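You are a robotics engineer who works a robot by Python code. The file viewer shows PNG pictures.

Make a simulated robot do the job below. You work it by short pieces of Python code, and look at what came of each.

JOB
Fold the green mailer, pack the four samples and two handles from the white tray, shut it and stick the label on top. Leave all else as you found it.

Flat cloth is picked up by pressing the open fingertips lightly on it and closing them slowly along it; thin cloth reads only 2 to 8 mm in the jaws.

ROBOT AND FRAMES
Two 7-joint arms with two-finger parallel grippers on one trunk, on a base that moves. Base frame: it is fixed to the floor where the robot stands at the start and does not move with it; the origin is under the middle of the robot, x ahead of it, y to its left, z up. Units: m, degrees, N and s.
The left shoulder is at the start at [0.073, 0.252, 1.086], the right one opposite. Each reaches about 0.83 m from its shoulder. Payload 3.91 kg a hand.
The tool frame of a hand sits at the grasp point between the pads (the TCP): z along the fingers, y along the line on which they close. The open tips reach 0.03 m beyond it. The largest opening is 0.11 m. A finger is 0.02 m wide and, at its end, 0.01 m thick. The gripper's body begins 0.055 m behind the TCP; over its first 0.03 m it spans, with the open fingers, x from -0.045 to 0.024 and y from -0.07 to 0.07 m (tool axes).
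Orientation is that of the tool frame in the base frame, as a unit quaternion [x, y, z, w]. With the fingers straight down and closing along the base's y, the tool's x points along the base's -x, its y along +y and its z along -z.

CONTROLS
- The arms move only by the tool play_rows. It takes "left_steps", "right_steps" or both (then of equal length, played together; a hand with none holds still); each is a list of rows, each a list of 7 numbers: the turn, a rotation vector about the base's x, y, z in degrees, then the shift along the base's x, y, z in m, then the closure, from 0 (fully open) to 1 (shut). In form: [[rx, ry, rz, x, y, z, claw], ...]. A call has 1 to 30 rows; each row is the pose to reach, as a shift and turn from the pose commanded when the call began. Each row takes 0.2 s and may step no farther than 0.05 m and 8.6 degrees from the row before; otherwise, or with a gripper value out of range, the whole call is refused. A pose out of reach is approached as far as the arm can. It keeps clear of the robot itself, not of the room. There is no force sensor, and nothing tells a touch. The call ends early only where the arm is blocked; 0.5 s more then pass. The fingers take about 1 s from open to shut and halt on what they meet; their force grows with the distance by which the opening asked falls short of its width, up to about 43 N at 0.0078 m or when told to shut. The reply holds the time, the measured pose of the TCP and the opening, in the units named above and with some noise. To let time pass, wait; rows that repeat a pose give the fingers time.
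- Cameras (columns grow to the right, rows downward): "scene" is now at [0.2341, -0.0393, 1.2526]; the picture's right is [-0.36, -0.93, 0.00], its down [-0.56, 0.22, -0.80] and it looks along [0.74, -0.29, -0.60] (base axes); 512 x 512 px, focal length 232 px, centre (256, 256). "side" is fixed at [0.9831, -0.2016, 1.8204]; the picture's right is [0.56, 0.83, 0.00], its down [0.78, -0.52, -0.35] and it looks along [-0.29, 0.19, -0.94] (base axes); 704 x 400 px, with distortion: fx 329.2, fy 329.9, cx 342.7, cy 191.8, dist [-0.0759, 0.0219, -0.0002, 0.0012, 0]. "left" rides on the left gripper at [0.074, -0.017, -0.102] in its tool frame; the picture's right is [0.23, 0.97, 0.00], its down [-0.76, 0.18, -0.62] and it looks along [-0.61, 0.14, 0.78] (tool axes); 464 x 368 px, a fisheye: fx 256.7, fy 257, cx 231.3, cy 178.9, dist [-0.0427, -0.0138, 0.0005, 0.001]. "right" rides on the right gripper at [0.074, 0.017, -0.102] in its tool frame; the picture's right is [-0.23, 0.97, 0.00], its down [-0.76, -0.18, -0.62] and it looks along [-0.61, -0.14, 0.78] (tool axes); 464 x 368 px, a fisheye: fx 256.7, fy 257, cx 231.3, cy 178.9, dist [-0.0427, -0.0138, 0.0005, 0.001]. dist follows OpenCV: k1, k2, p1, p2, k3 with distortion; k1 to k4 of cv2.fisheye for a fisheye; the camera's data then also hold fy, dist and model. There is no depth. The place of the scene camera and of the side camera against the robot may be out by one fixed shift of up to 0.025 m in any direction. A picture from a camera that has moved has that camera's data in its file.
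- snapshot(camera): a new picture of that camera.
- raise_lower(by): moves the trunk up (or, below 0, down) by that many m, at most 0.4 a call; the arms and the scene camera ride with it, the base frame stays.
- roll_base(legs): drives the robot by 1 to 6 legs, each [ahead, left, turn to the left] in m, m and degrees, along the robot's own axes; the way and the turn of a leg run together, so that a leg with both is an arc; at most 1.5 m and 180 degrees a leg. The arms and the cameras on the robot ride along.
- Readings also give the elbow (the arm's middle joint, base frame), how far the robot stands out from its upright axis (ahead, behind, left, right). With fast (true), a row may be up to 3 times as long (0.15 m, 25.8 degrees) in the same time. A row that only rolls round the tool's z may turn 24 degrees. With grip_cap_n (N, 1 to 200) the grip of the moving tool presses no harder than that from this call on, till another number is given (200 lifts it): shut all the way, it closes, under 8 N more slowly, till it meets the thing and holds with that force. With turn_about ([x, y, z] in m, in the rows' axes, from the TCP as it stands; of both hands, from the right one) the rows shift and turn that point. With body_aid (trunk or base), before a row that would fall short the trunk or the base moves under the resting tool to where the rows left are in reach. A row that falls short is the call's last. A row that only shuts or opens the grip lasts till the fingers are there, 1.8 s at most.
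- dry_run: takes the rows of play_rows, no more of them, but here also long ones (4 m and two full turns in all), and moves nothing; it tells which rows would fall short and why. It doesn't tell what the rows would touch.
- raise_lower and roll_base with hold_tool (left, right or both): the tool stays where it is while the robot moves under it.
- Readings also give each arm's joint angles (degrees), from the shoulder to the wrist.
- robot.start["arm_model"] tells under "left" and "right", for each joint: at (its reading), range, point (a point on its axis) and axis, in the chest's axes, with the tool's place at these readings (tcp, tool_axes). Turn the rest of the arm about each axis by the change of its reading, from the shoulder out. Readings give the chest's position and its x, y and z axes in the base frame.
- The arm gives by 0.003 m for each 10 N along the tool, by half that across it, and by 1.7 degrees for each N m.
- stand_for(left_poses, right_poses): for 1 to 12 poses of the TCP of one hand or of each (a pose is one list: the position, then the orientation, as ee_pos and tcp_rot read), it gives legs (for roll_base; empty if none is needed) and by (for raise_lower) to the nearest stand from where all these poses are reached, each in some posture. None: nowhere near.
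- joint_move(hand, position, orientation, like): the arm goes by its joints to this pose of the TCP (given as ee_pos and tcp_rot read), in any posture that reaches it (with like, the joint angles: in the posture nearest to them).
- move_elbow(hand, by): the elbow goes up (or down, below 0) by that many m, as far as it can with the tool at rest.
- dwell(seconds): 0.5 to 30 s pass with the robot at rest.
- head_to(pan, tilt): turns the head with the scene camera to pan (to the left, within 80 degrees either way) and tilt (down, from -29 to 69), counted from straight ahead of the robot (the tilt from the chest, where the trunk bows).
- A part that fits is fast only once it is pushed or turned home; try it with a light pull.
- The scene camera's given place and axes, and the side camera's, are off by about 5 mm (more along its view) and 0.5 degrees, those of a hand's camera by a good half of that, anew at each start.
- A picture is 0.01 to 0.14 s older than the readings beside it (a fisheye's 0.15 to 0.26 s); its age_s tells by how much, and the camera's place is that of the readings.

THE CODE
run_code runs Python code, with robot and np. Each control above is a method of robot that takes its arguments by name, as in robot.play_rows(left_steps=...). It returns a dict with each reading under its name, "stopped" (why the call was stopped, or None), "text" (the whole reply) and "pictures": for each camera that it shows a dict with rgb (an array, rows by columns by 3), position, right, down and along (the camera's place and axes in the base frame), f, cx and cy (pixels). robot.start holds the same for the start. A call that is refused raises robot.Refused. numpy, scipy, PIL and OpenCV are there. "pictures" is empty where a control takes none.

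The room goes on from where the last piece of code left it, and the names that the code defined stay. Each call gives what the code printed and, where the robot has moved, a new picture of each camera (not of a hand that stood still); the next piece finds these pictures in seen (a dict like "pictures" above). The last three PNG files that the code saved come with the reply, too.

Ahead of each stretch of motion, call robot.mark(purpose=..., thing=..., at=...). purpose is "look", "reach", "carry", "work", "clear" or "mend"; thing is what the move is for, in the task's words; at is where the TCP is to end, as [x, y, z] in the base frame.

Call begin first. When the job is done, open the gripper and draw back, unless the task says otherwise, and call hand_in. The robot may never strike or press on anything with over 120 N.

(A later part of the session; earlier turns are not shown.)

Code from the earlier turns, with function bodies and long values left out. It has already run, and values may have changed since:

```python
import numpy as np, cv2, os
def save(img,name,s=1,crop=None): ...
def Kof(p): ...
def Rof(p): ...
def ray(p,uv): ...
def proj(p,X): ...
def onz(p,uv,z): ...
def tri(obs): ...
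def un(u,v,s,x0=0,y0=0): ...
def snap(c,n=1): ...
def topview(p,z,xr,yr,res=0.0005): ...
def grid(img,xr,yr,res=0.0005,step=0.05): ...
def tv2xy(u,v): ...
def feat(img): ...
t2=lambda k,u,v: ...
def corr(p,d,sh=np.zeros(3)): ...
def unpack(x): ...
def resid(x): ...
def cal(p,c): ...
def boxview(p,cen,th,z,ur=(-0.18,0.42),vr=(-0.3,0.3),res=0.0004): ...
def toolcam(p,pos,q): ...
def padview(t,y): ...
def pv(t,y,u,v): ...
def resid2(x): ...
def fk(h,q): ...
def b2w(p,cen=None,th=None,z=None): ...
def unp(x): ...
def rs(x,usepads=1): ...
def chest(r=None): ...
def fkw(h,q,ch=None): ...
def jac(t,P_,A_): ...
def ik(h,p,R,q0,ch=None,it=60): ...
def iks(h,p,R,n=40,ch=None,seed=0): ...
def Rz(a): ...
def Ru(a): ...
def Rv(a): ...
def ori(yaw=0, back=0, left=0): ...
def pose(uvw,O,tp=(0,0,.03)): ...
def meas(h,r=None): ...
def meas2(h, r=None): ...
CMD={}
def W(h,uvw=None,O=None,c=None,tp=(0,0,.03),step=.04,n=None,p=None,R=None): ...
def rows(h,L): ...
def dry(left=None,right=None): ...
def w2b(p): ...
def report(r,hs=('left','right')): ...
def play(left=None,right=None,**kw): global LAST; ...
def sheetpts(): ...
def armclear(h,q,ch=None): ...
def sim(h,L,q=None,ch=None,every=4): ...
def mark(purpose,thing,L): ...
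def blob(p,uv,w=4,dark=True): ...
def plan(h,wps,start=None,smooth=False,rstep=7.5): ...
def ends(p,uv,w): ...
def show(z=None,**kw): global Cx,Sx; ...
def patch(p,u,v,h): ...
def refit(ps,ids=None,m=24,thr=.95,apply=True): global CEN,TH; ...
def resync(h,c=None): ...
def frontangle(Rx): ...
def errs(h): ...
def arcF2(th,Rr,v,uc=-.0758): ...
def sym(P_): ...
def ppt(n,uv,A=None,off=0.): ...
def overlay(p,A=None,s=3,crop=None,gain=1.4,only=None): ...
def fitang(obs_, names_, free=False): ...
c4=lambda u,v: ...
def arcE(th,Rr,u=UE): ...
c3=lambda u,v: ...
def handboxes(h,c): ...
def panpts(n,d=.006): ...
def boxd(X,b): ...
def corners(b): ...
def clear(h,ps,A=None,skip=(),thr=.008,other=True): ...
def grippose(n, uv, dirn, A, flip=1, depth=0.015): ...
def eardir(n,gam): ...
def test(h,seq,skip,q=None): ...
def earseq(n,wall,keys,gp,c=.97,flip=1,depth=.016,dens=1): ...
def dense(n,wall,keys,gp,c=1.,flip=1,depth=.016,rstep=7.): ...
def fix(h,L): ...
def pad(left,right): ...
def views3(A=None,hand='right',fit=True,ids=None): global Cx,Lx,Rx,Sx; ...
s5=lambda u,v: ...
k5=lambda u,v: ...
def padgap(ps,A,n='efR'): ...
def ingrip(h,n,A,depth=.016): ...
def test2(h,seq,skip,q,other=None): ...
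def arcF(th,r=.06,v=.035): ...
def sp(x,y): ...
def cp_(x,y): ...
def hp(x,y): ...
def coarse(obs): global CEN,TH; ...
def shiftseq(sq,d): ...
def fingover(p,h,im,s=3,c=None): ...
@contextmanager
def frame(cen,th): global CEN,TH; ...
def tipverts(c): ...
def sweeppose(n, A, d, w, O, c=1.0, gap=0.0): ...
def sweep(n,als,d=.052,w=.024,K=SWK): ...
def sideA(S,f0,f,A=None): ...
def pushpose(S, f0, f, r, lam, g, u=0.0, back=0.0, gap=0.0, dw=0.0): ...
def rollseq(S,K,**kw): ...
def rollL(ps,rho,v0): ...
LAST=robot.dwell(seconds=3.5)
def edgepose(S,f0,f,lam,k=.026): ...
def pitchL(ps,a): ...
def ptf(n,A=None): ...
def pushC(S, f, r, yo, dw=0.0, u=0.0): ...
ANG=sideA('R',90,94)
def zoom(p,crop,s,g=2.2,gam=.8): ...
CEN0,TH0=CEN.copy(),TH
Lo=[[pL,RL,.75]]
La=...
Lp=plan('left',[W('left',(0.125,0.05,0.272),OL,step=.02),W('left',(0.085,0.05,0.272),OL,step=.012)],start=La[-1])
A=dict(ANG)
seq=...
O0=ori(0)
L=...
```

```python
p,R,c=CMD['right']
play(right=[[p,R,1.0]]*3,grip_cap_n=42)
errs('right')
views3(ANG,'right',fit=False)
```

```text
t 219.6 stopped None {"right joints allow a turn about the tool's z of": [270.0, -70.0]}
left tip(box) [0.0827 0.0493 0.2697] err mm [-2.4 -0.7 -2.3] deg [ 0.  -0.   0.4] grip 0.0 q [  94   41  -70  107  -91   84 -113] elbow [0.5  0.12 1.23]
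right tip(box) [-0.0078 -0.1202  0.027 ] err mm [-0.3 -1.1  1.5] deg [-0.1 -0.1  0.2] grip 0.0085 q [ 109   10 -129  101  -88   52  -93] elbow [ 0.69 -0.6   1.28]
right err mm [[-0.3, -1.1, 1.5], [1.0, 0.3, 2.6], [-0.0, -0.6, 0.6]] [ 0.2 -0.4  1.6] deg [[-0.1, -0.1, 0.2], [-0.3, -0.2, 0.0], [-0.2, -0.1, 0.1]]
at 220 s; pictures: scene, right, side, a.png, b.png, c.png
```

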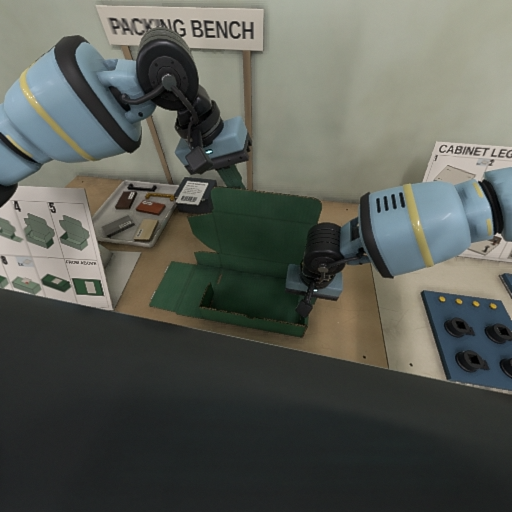

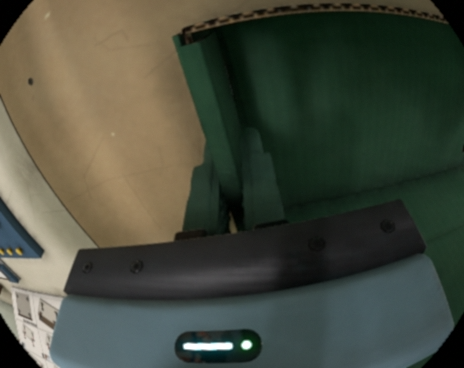

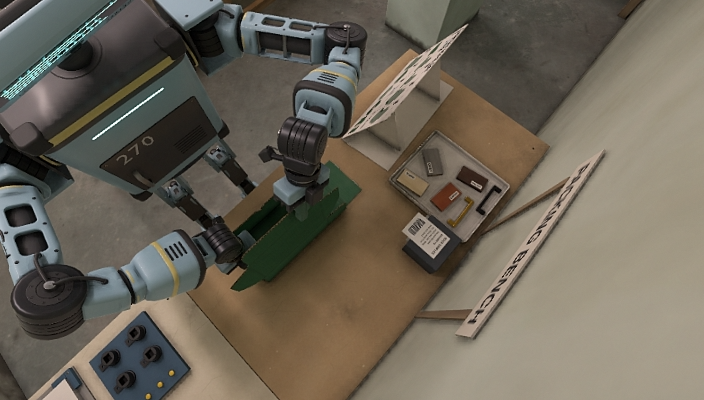

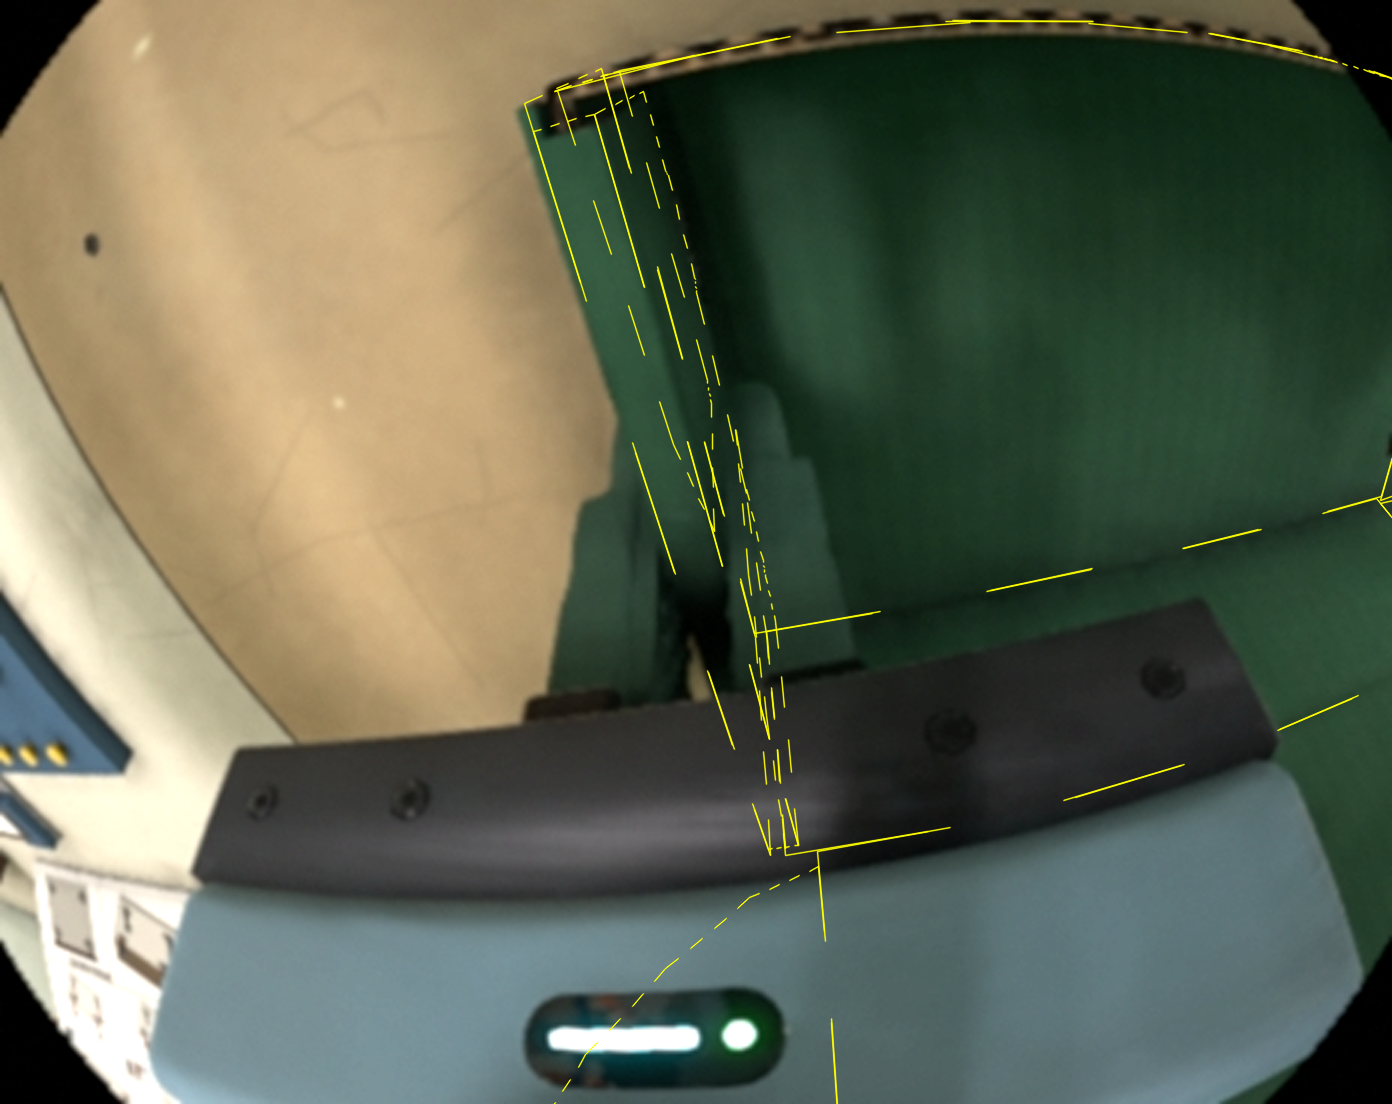

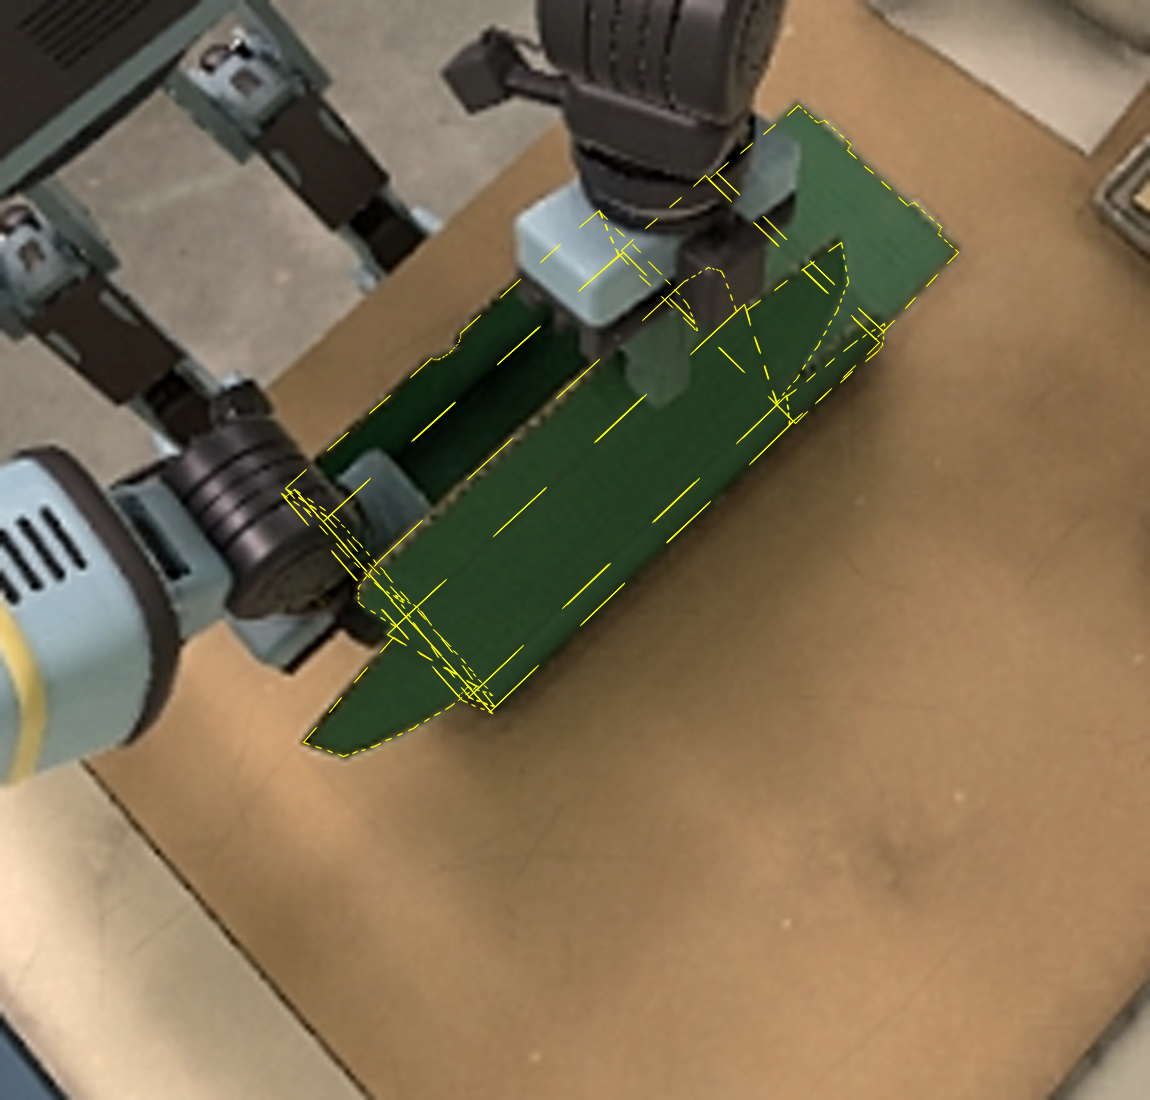

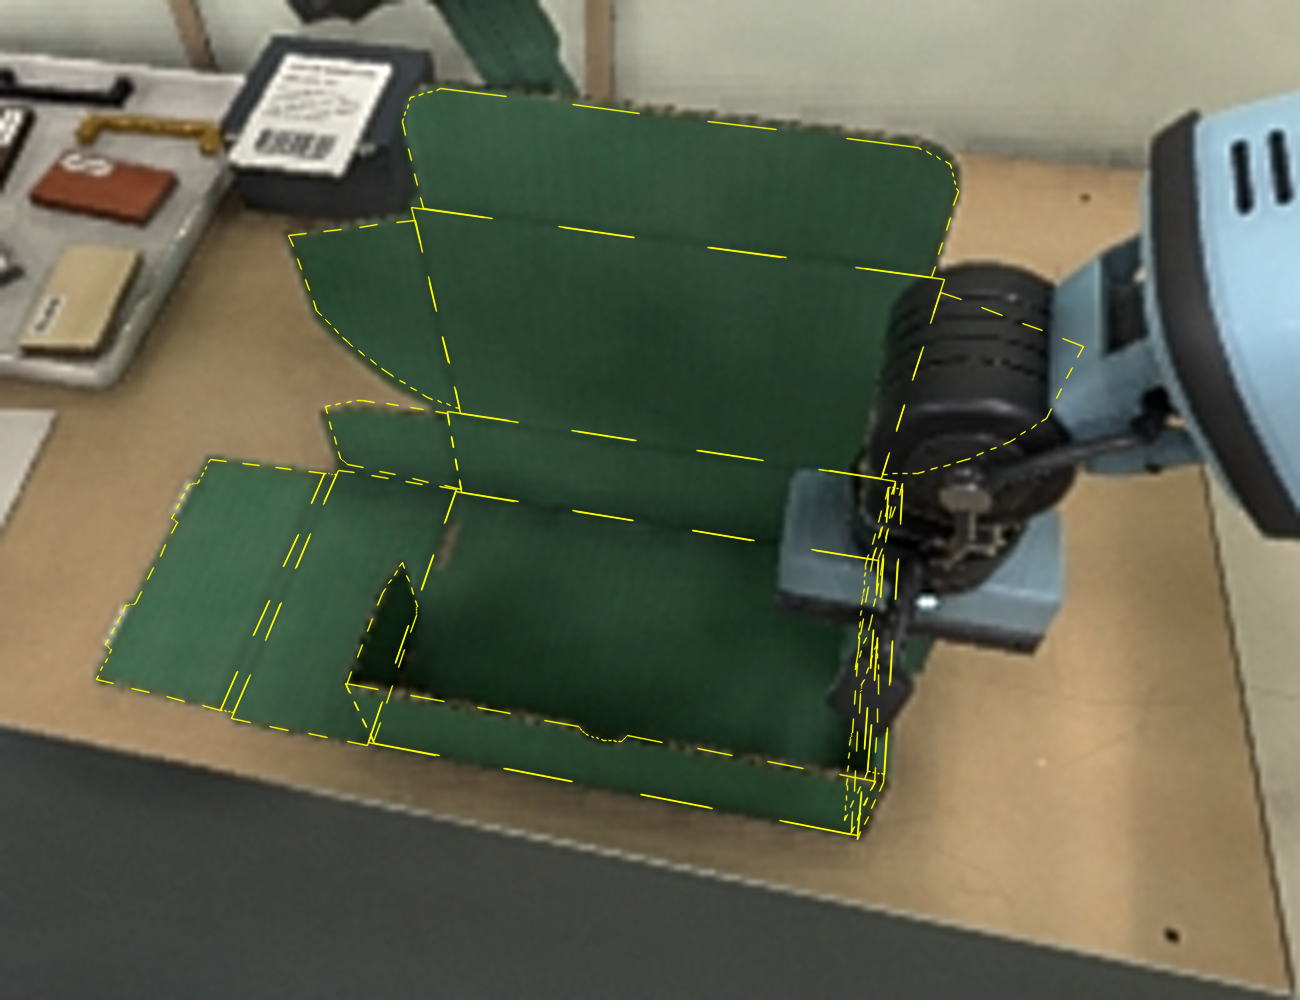

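```python
print(LAST['text']);print([k for k in LAST])
Rx=cal(snap('right',6),'right')
save(zoom(Rx,(160,0,300,130),9,g=3),'a.png')
Lx=cal(snap('left',4),'left');save(overlay(Lx,gain=2),'b.png')
```

```text
t: 219.6
left_ee_pos: [0.7414, -0.1635, 1.1375]
left_tcp_rot: [-0.108, 0.975, -0.164, 0.102]
left_grip_width: 0.0
left_joint angles: [94.5, 41.4, -70.5, 106.6, -91.0, 83.8, -113.0]
left_elbow: [0.5034, 0.1194, 1.2309]
right_ee_pos: [0.6903, -0.3555, 0.897]
right_tcp_rot: [-0.093, 0.996, -0.001, 0.001]
right_grip_width: 0.0085
right_joint angles: [108.6, 10.0, -128.7, 100.7, -88.5, 52.2, -93.2]
right_elbow: [0.6903, -0.5997, 1.2773]
right joints allow a turn about the tool's z of: [270.0, -70.0]
trunk travel left (down, up): [-0.5, 0.014]
robot x, y, heading: [0.3029, -0.3779, 9.9]
stands out: [0.506, 0.28, 0.525, 0.354]
chest position: [0.2961, -0.3768, 1.2506]
chest axes: [[0.9683, 0.1687, -0.1844], [-0.1716, 0.9852, 0.0001], [0.1816, 0.0316, 0.9829]]
head pan, tilt: [11.9, 52.0]
['stopped', 'text', 't', 'left_ee_pos', 'left_tcp_rot', 'left_grip_width', 'left_joint angles', 'left_elbow', 'right_ee_pos', 'right_tcp_rot', 'right_grip_width', 'right_joint angles', 'right_elbow', "right joints allow a turn about the tool's z of", 'trunk travel left (down, up)', 'robot x, y, heading', 'stands out', 'chest position', 'chest axes', 'head pan, tilt', 'pictures']
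at 220 s; pictures: a.png, b.png
```

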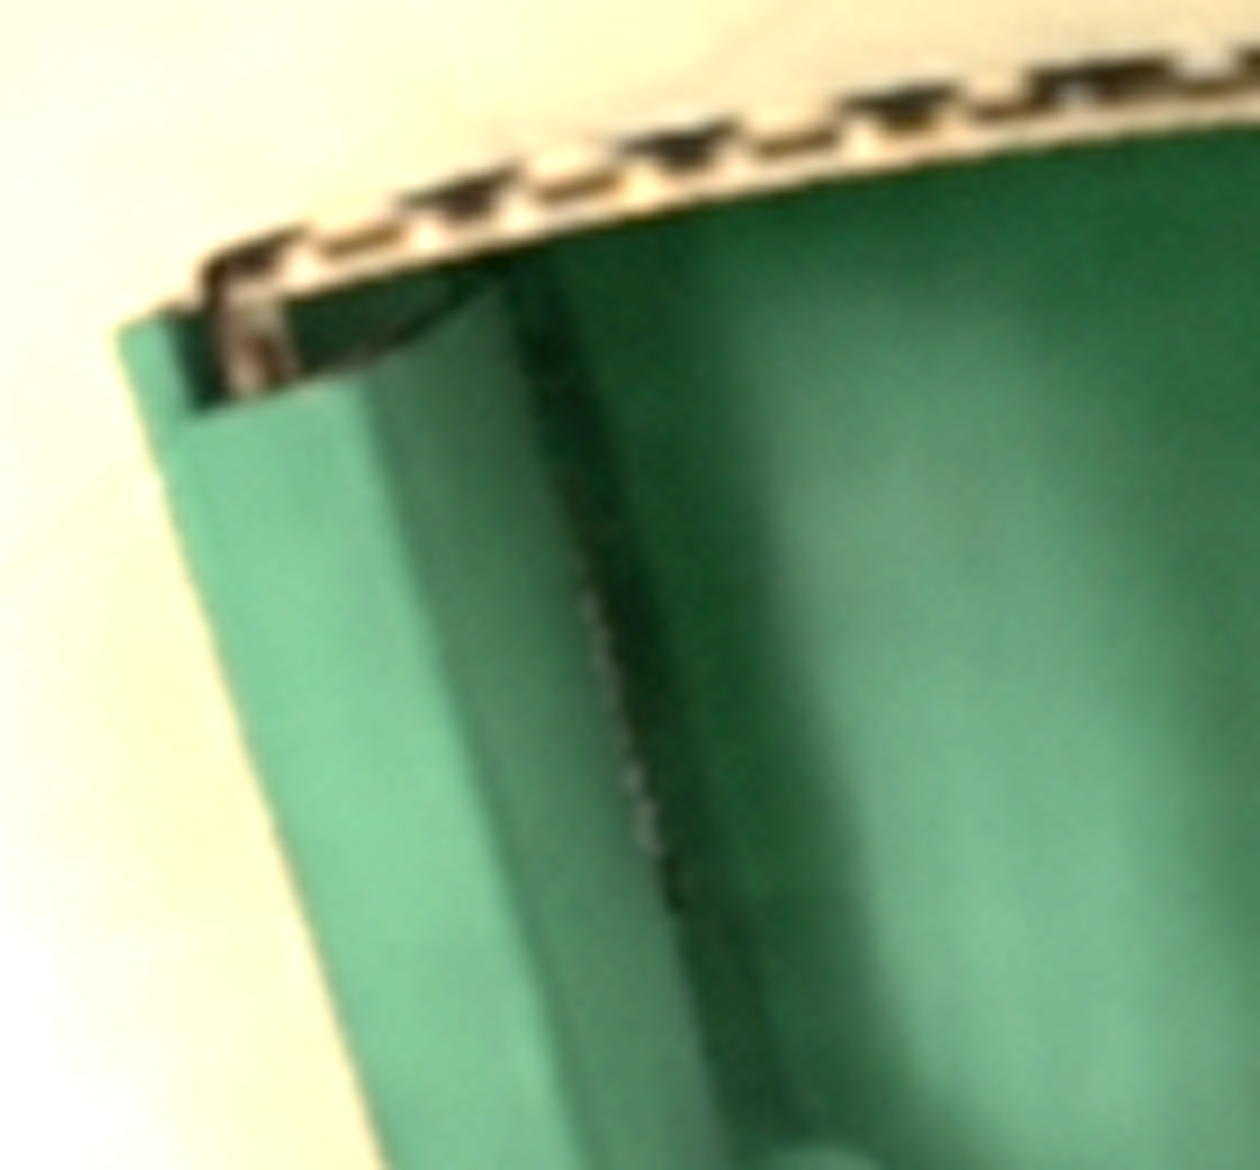

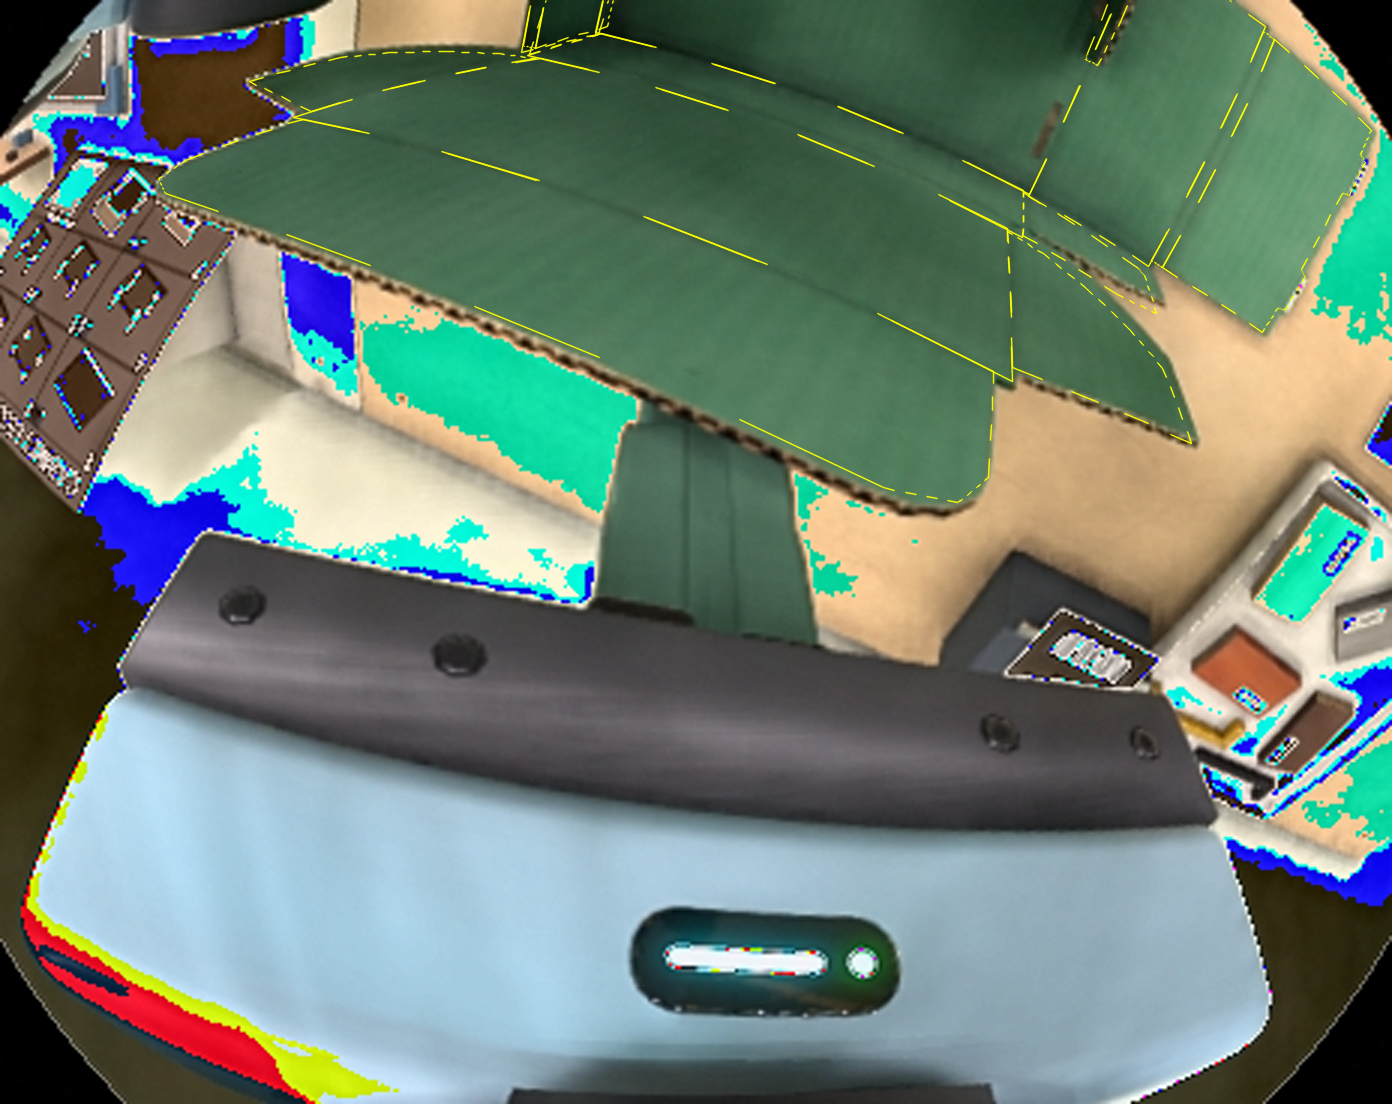

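```python
Rx0=Rx
p,R,c=CMD['right']
L=[[p,R,1.],[p-[0,0,.002],R,1.],[p-[0,0,.004],R,1.],[p-[0,0,.006],R,1.]]
mark('work','right inner side wall of the mailer',L)
play(right=L,grip_cap_n=14)
errs('right')
Rx=cal(snap('right',6),'right')
save(zoom(Rx,(160,0,300,130),9,g=3),'a.png')
```

```text
t 220.9 stopped None {"right joints allow a turn about the tool's z of": [260.0, -70.0]}
left tip(box) [0.0828 0.0493 0.2693] err mm [-2.2 -0.8 -2.7] deg [0.  0.1 0.4] grip 0.0 q [  95   42  -72  106  -90   83 -113] elbow [0.5  0.12 1.23]
right tip(box) [-0.0085 -0.119   0.0258] err mm [-1.   0.2  6.3] deg [-0.2 -0.1  0.1] grip 0.0091 q [ 106   11 -126  100  -90   55  -93] elbow [ 0.69 -0.61  1.26]
right err mm [[-1.0, 0.2, 6.3], [0.0, -0.3, 6.4], [-0.4, -0.5, 5.5]] [-0.4 -0.2  6.1] deg [[-0.2, -0.1, 0.1], [-0.4, -0.3, 0.0], [-0.4, -0.2, -0.0]]
at 221 s; pictures: scene, side, a.png
```

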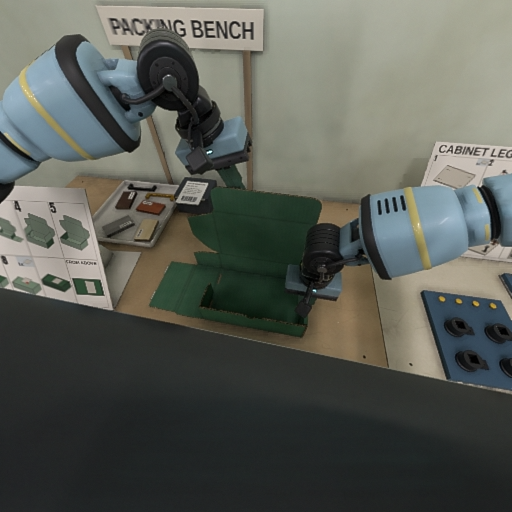

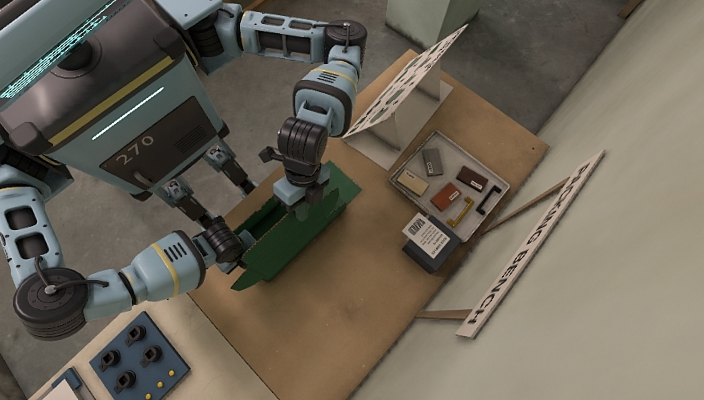

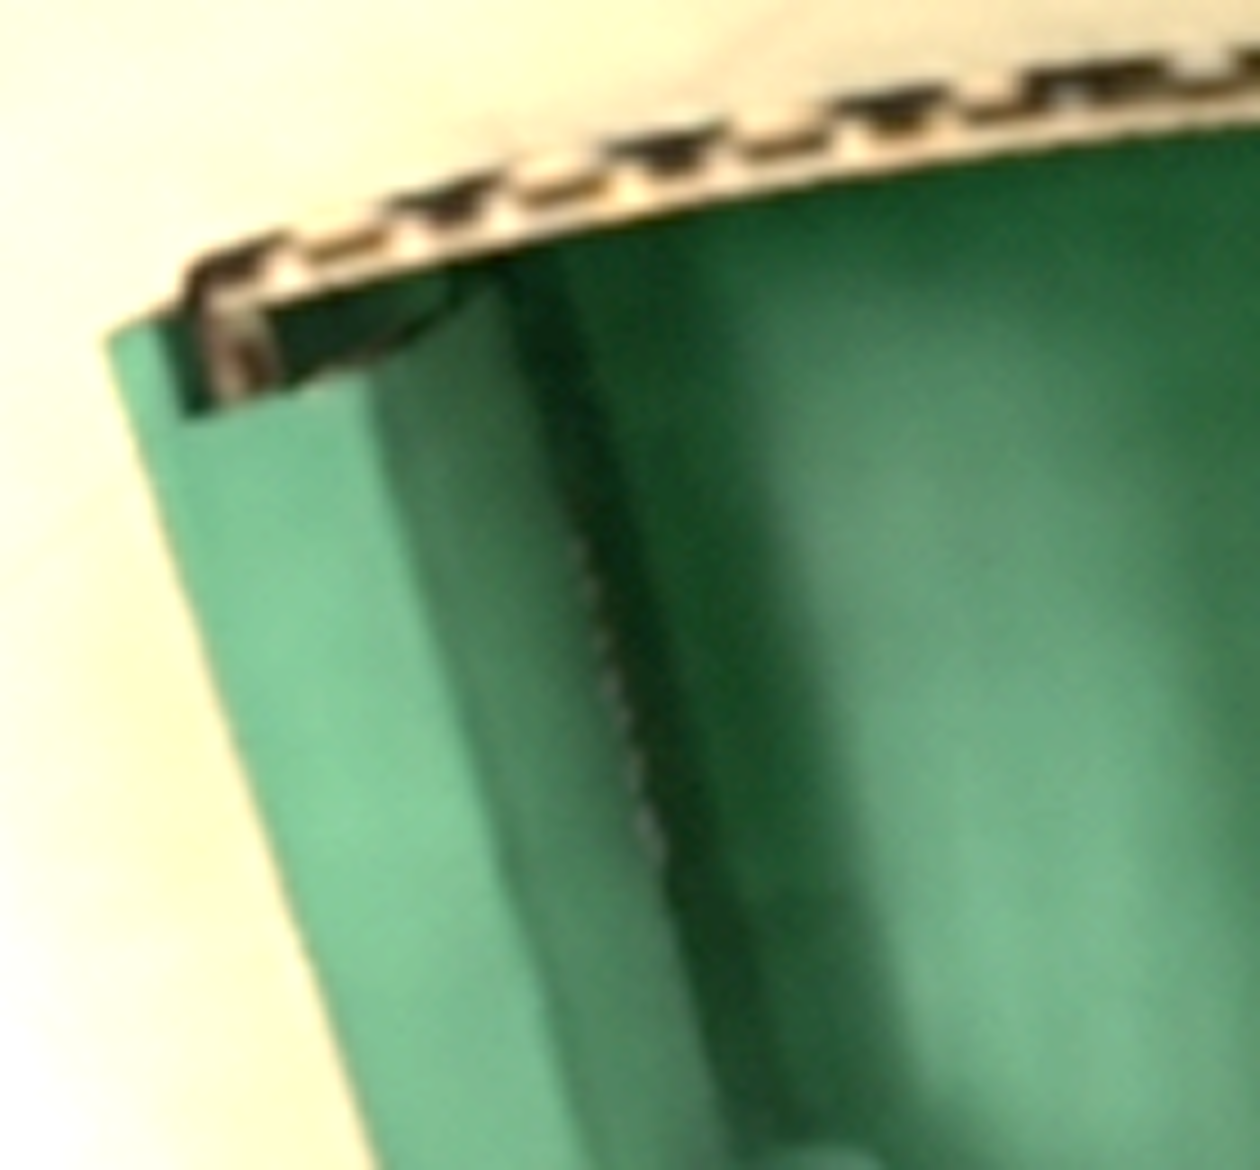

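```python
p,R,c=CMD['right']
L=[[p-[0,0,.003],R,1.],[p-[0,0,.006],R,1.]]
mark('work','right inner side wall of the mailer',L)
play(right=L,grip_cap_n=11)
errs('right');print(LAST['text'][:200])
Rx=cal(snap('right',6),'right')
save(zoom(Rx,(160,0,300,130),9,g=3),'a.png')
```

```text
t 221.6 stopped None {"right joints allow a turn about the tool's z of": [260.0, -70.0]}
left tip(box) [0.082  0.0482 0.2701] err mm [-3.1 -1.8 -1.9] deg [ 0.  -0.1  0.2] grip 0.0 q [  95   42  -72  106  -90   83 -113] elbow [0.5  0.12 1.23]
right tip(box) [-0.0071 -0.1199  0.0244] err mm [ 0.3 -0.8 10.9] deg [-0.2 -0.1  0.1] grip 0.0094 q [ 106   11 -126  100  -90   55  -93] elbow [ 0.69 -0.61  1.26]
right err mm [[0.3, -0.8, 10.9], [1.1, 0.2, 10.8], [-0.9, -0.0, 11.5]] [ 0.2 -0.2 11.1] deg [[-0.2, -0.1, 0.1], [-0.6, -0.2, 0.0], [-0.3, -0.2, 0.1]]
t: 221.6
left_ee_pos: [0.7409, -0.1647, 1.1379]
left_tcp_rot: [-0.106, 0.975, -0.164, 0.102]
left_grip_width: 0.0
left_joint angles: [95.4, 41.6, -72.0, 106.4, -90.4, 82.8, -113.2]
left_elbow: [0.5026
at 222 s; pictures: scene, side, a.png
```

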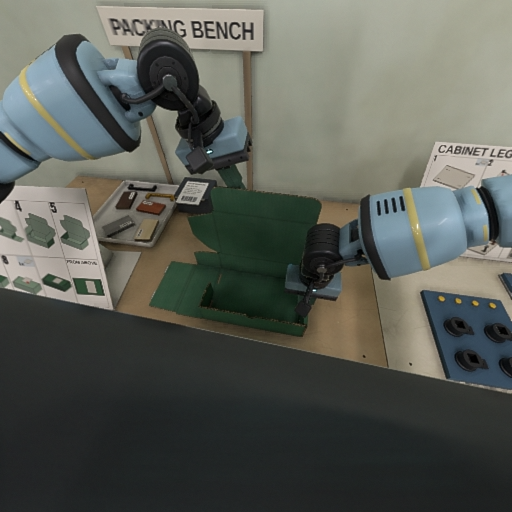

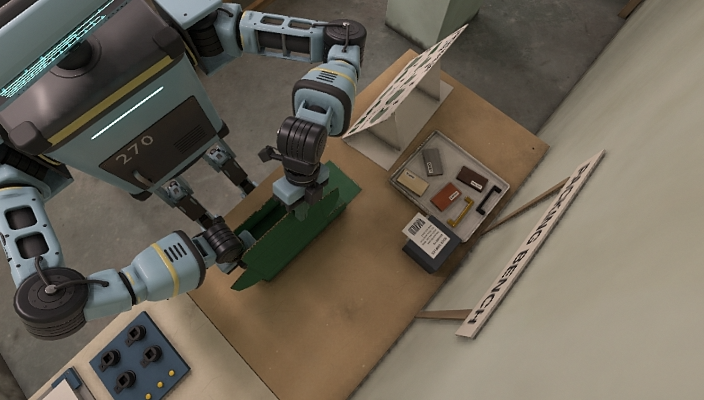

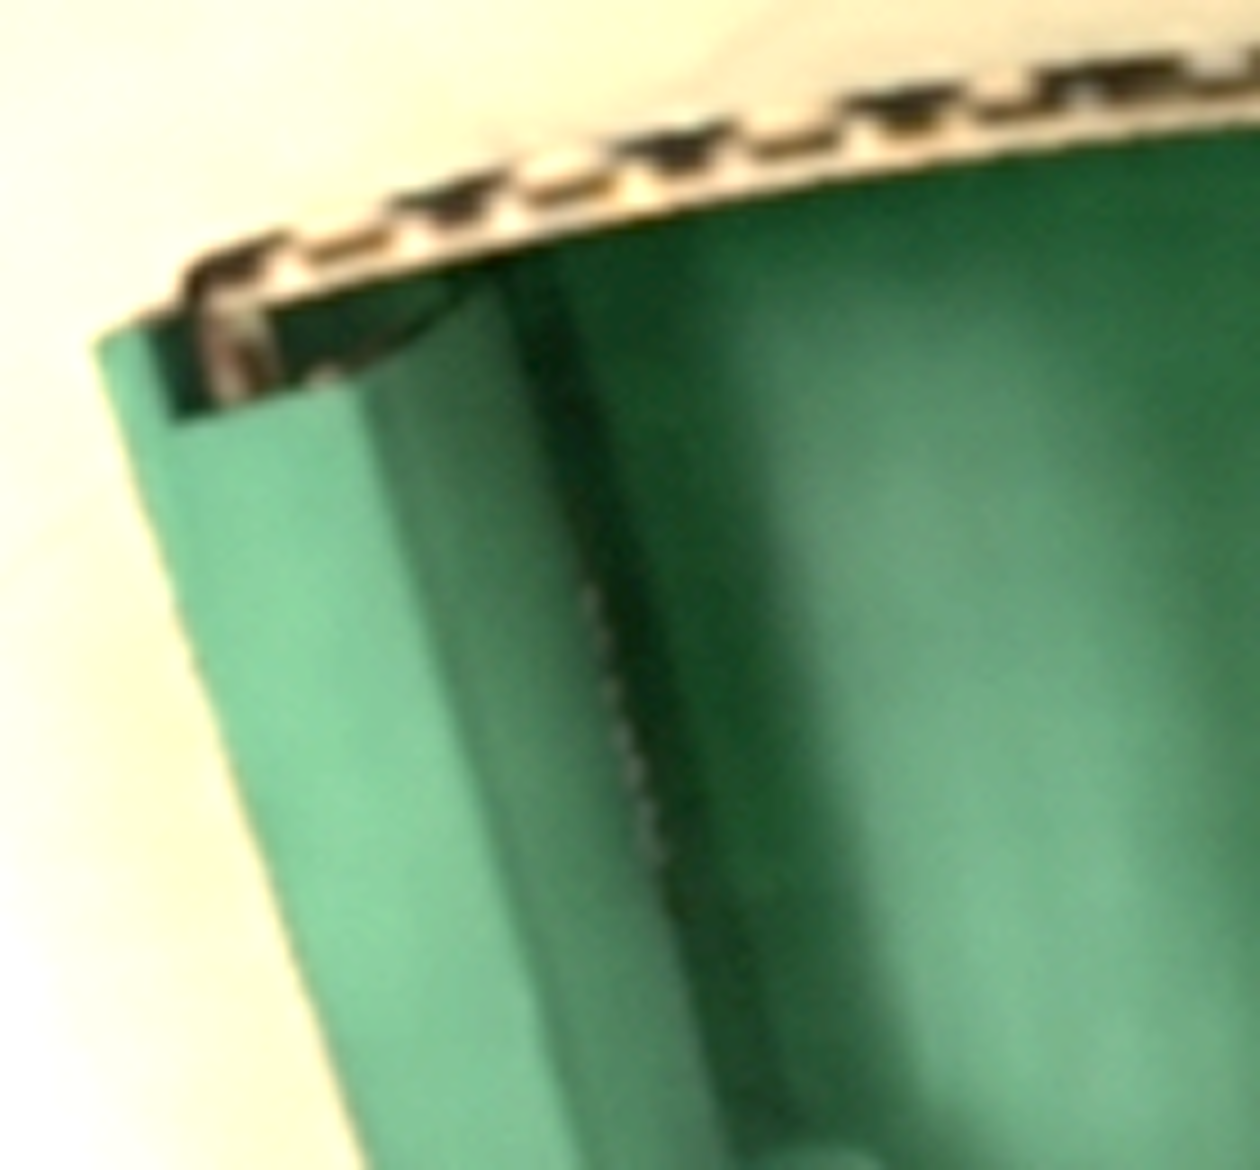

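```python
p,R,c=CMD['right']
L=[[p+[0,0,.006],R,1.],[p+[0,0,.011],R,1.],[p+[0,0,.011],R,1-.03/.11]]
mark('work','right side wall of the mailer',L)
play(right=L,grip_cap_n=200)
errs('right')
Rx=cal(snap('right',6),'right')
save(zoom(Rx,(160,0,300,130),9,g=3),'a.png');save(overlay(Rx,gain=1.5),'b.png')
```

```text
t 223.1 stopped None {"right joints allow a turn about the tool's z of": [260.0, -70.0]}
left tip(box) [0.0833 0.05   0.27  ] err mm [-1.7 -0.  -2. ] deg [ 0.  -0.   0.4] grip 0.0 q [  96   42  -72  106  -90   83 -113] elbow [0.5  0.12 1.23]
right tip(box) [-0.0084 -0.1198  0.023 ] err mm [-1.  -0.8 -1.5] deg [-0.  -0.1  0.1] grip 0.03 q [ 106   11 -126  101  -91   54  -93] elbow [ 0.69 -0.61  1.26]
right err mm [[-1.0, -0.8, -1.5], [-1.4, -0.3, -0.0], [-2.0, -0.1, -1.0]] [-1.5 -0.4 -0.8] deg [[-0.0, -0.1, 0.1], [-0.2, -0.2, -0.0], [-0.1, -0.0, 0.0]]
at 223 s; pictures: scene, right, side, a.png, b.png
```

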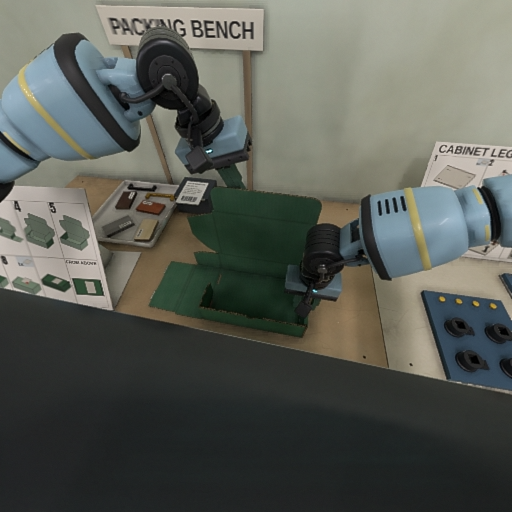

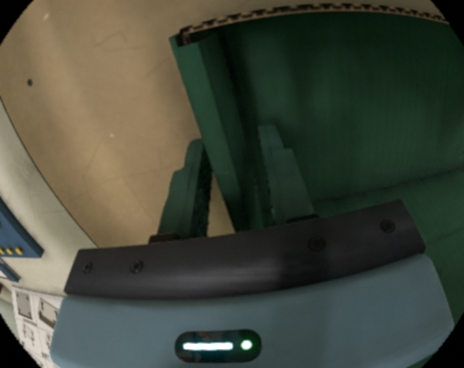

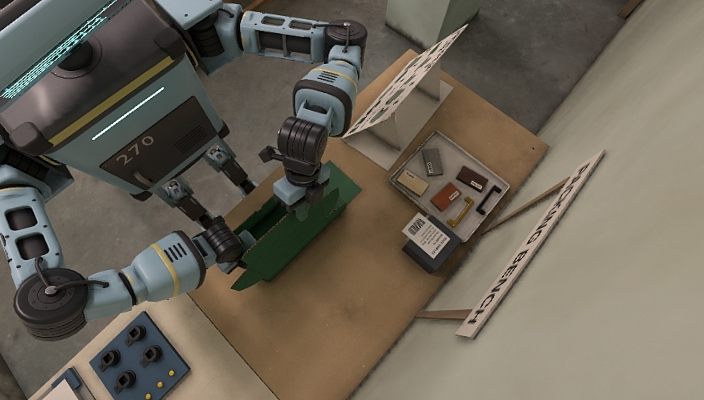

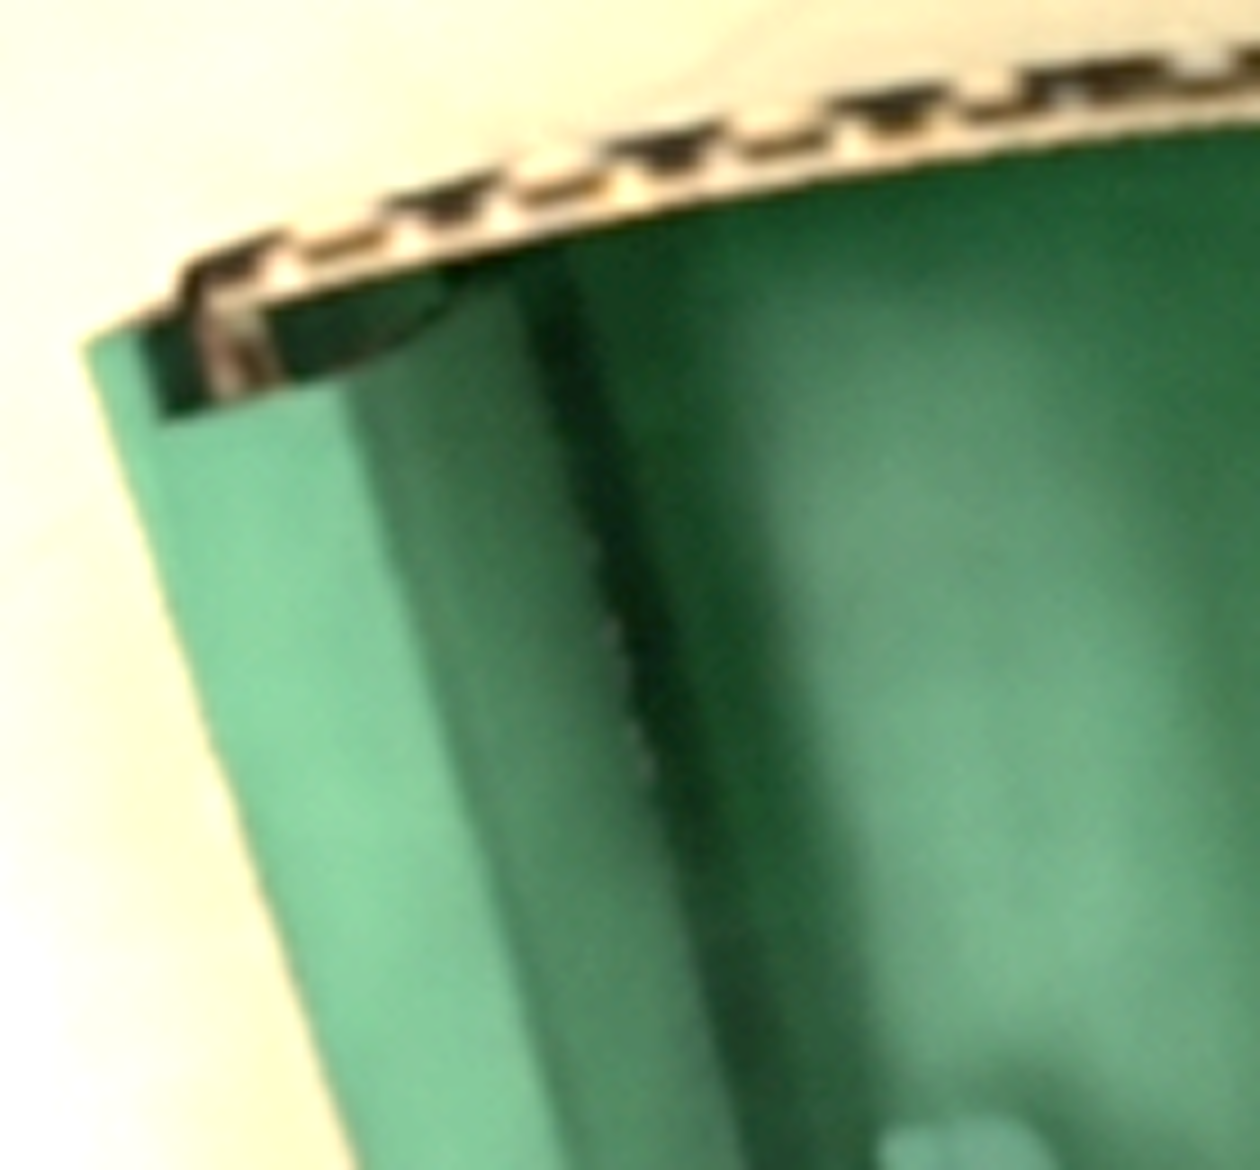

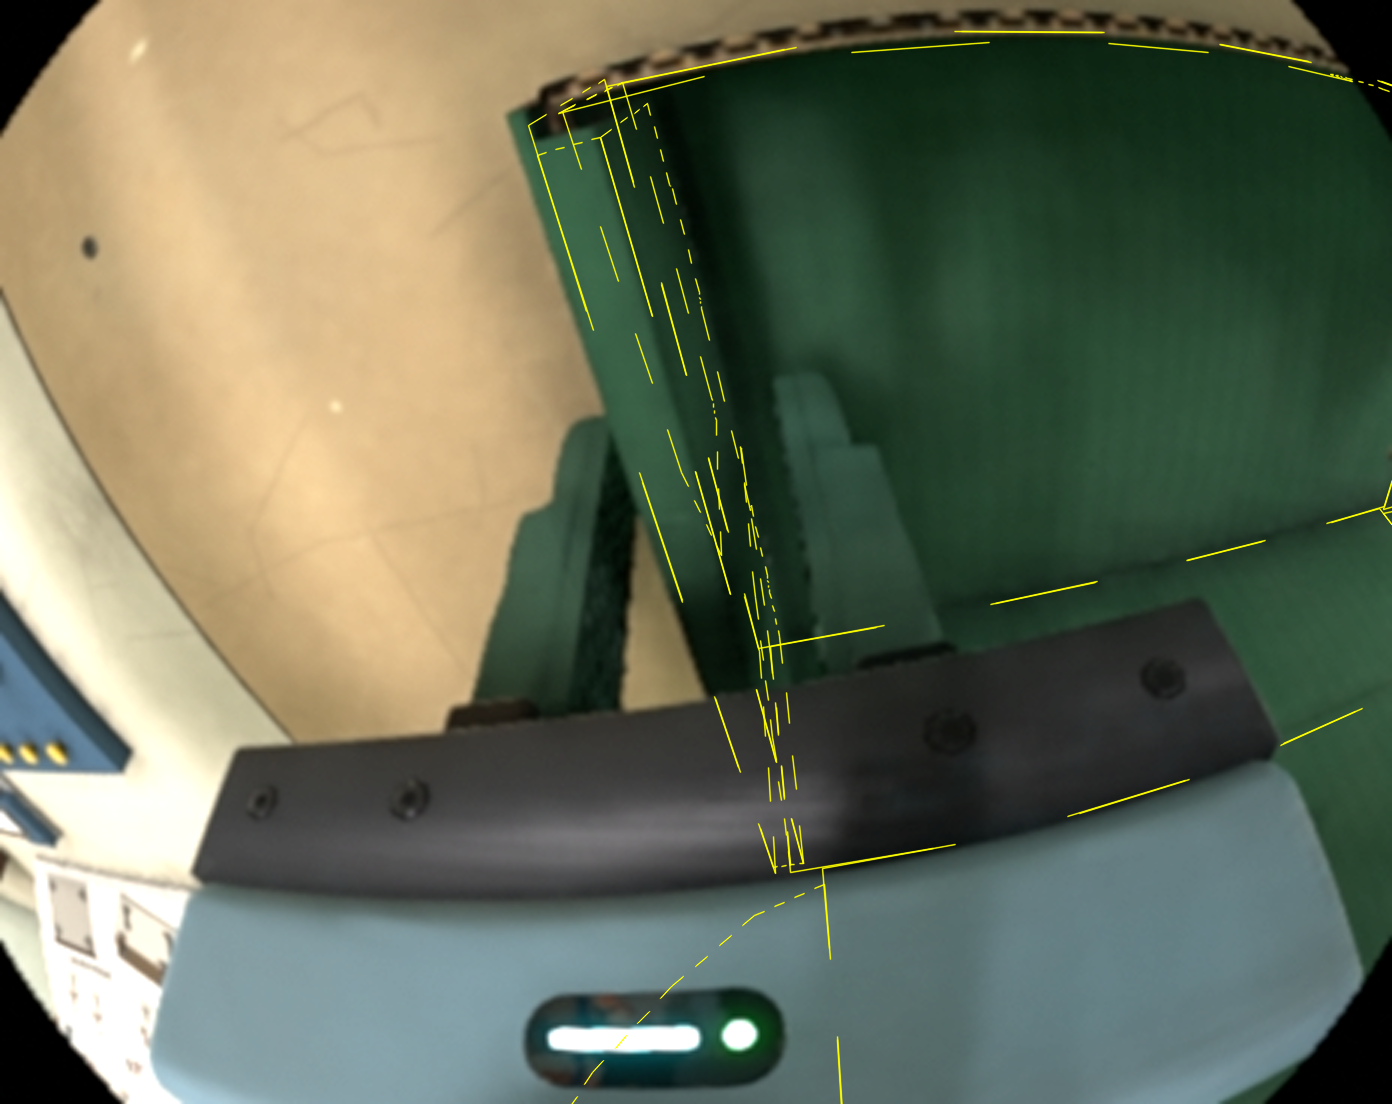

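```python
with frame(CEN0,np.degrees(TH0)):
  for n in ['SQ','sq','sqB','sqE','sqB2','sq3','sw','sw2','back']:
    S_=globals()[n];print(n,len(S_),[s[0] for s in S_][:30])
for k,v in list(globals().items()):
    if k[0] in 'Kk' and isinstance(v,(list,np.ndarray)): print(k,np.shape(v) if not isinstance(v,list) else len(v), v if len(v)<20 else '')
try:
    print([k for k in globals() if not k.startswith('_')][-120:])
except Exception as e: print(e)
```

```text
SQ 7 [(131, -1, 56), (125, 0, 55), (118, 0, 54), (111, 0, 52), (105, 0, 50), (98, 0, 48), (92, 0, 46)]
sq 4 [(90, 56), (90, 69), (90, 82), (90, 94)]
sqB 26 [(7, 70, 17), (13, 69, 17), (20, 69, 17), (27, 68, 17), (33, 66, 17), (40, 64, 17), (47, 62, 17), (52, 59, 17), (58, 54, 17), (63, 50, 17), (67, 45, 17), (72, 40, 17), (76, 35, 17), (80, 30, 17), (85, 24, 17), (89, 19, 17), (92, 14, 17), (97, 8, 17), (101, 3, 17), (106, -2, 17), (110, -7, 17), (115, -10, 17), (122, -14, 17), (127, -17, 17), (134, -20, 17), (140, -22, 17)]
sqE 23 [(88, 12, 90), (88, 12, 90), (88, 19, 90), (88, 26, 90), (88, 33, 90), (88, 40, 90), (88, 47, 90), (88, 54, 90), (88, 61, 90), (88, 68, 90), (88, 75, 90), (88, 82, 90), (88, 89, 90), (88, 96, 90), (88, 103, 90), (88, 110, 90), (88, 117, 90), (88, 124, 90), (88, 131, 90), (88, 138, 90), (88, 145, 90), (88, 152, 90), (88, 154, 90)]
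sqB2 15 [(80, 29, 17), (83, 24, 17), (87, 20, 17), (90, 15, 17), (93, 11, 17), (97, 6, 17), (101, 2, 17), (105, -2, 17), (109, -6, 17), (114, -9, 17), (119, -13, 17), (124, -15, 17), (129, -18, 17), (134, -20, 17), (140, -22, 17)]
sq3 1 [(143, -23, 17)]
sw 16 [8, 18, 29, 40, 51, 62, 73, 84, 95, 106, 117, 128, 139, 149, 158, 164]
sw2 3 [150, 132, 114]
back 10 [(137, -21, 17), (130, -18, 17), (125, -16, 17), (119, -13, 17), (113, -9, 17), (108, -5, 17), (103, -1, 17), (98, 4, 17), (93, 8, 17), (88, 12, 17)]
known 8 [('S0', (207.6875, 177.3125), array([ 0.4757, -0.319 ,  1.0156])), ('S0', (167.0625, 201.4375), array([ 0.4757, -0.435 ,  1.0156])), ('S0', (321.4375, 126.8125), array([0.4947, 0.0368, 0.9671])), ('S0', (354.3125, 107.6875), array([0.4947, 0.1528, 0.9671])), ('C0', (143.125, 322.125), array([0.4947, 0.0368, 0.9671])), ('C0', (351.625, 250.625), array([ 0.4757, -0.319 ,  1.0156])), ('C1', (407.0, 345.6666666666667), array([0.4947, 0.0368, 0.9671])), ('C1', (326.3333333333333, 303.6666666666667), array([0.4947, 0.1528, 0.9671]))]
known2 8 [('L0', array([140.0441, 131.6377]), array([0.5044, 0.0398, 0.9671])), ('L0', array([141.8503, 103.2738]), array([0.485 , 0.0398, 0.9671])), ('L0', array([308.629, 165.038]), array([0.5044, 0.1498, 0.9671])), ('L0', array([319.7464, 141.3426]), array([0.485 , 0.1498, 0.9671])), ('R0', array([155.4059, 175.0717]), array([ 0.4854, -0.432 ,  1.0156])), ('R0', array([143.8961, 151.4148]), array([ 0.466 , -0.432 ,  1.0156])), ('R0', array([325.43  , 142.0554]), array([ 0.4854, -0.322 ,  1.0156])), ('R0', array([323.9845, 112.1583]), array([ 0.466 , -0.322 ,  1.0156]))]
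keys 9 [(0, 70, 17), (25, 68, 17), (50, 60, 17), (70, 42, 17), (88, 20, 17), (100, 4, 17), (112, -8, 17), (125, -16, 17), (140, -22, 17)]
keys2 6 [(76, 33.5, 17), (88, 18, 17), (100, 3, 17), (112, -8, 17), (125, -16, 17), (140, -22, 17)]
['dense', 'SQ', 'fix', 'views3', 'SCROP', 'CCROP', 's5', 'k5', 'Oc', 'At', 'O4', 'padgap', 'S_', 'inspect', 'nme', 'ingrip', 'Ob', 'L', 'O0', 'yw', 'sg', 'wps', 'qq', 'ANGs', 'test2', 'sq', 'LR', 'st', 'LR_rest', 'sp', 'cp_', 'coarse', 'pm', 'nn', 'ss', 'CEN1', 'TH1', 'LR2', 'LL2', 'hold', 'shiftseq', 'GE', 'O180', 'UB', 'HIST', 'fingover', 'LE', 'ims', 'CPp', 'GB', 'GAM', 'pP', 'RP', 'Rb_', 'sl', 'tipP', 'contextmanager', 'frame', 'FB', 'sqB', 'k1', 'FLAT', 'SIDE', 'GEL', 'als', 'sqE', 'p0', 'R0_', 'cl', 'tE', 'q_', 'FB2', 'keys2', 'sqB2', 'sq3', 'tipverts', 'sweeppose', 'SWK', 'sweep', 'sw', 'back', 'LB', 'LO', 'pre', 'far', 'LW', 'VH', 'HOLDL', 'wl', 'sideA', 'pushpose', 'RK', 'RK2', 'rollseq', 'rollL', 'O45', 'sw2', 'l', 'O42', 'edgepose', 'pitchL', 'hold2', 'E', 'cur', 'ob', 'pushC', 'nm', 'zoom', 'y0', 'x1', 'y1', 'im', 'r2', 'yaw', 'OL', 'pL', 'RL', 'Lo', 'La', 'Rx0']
at 223 s; pictures: none, as the robot has not moved
```

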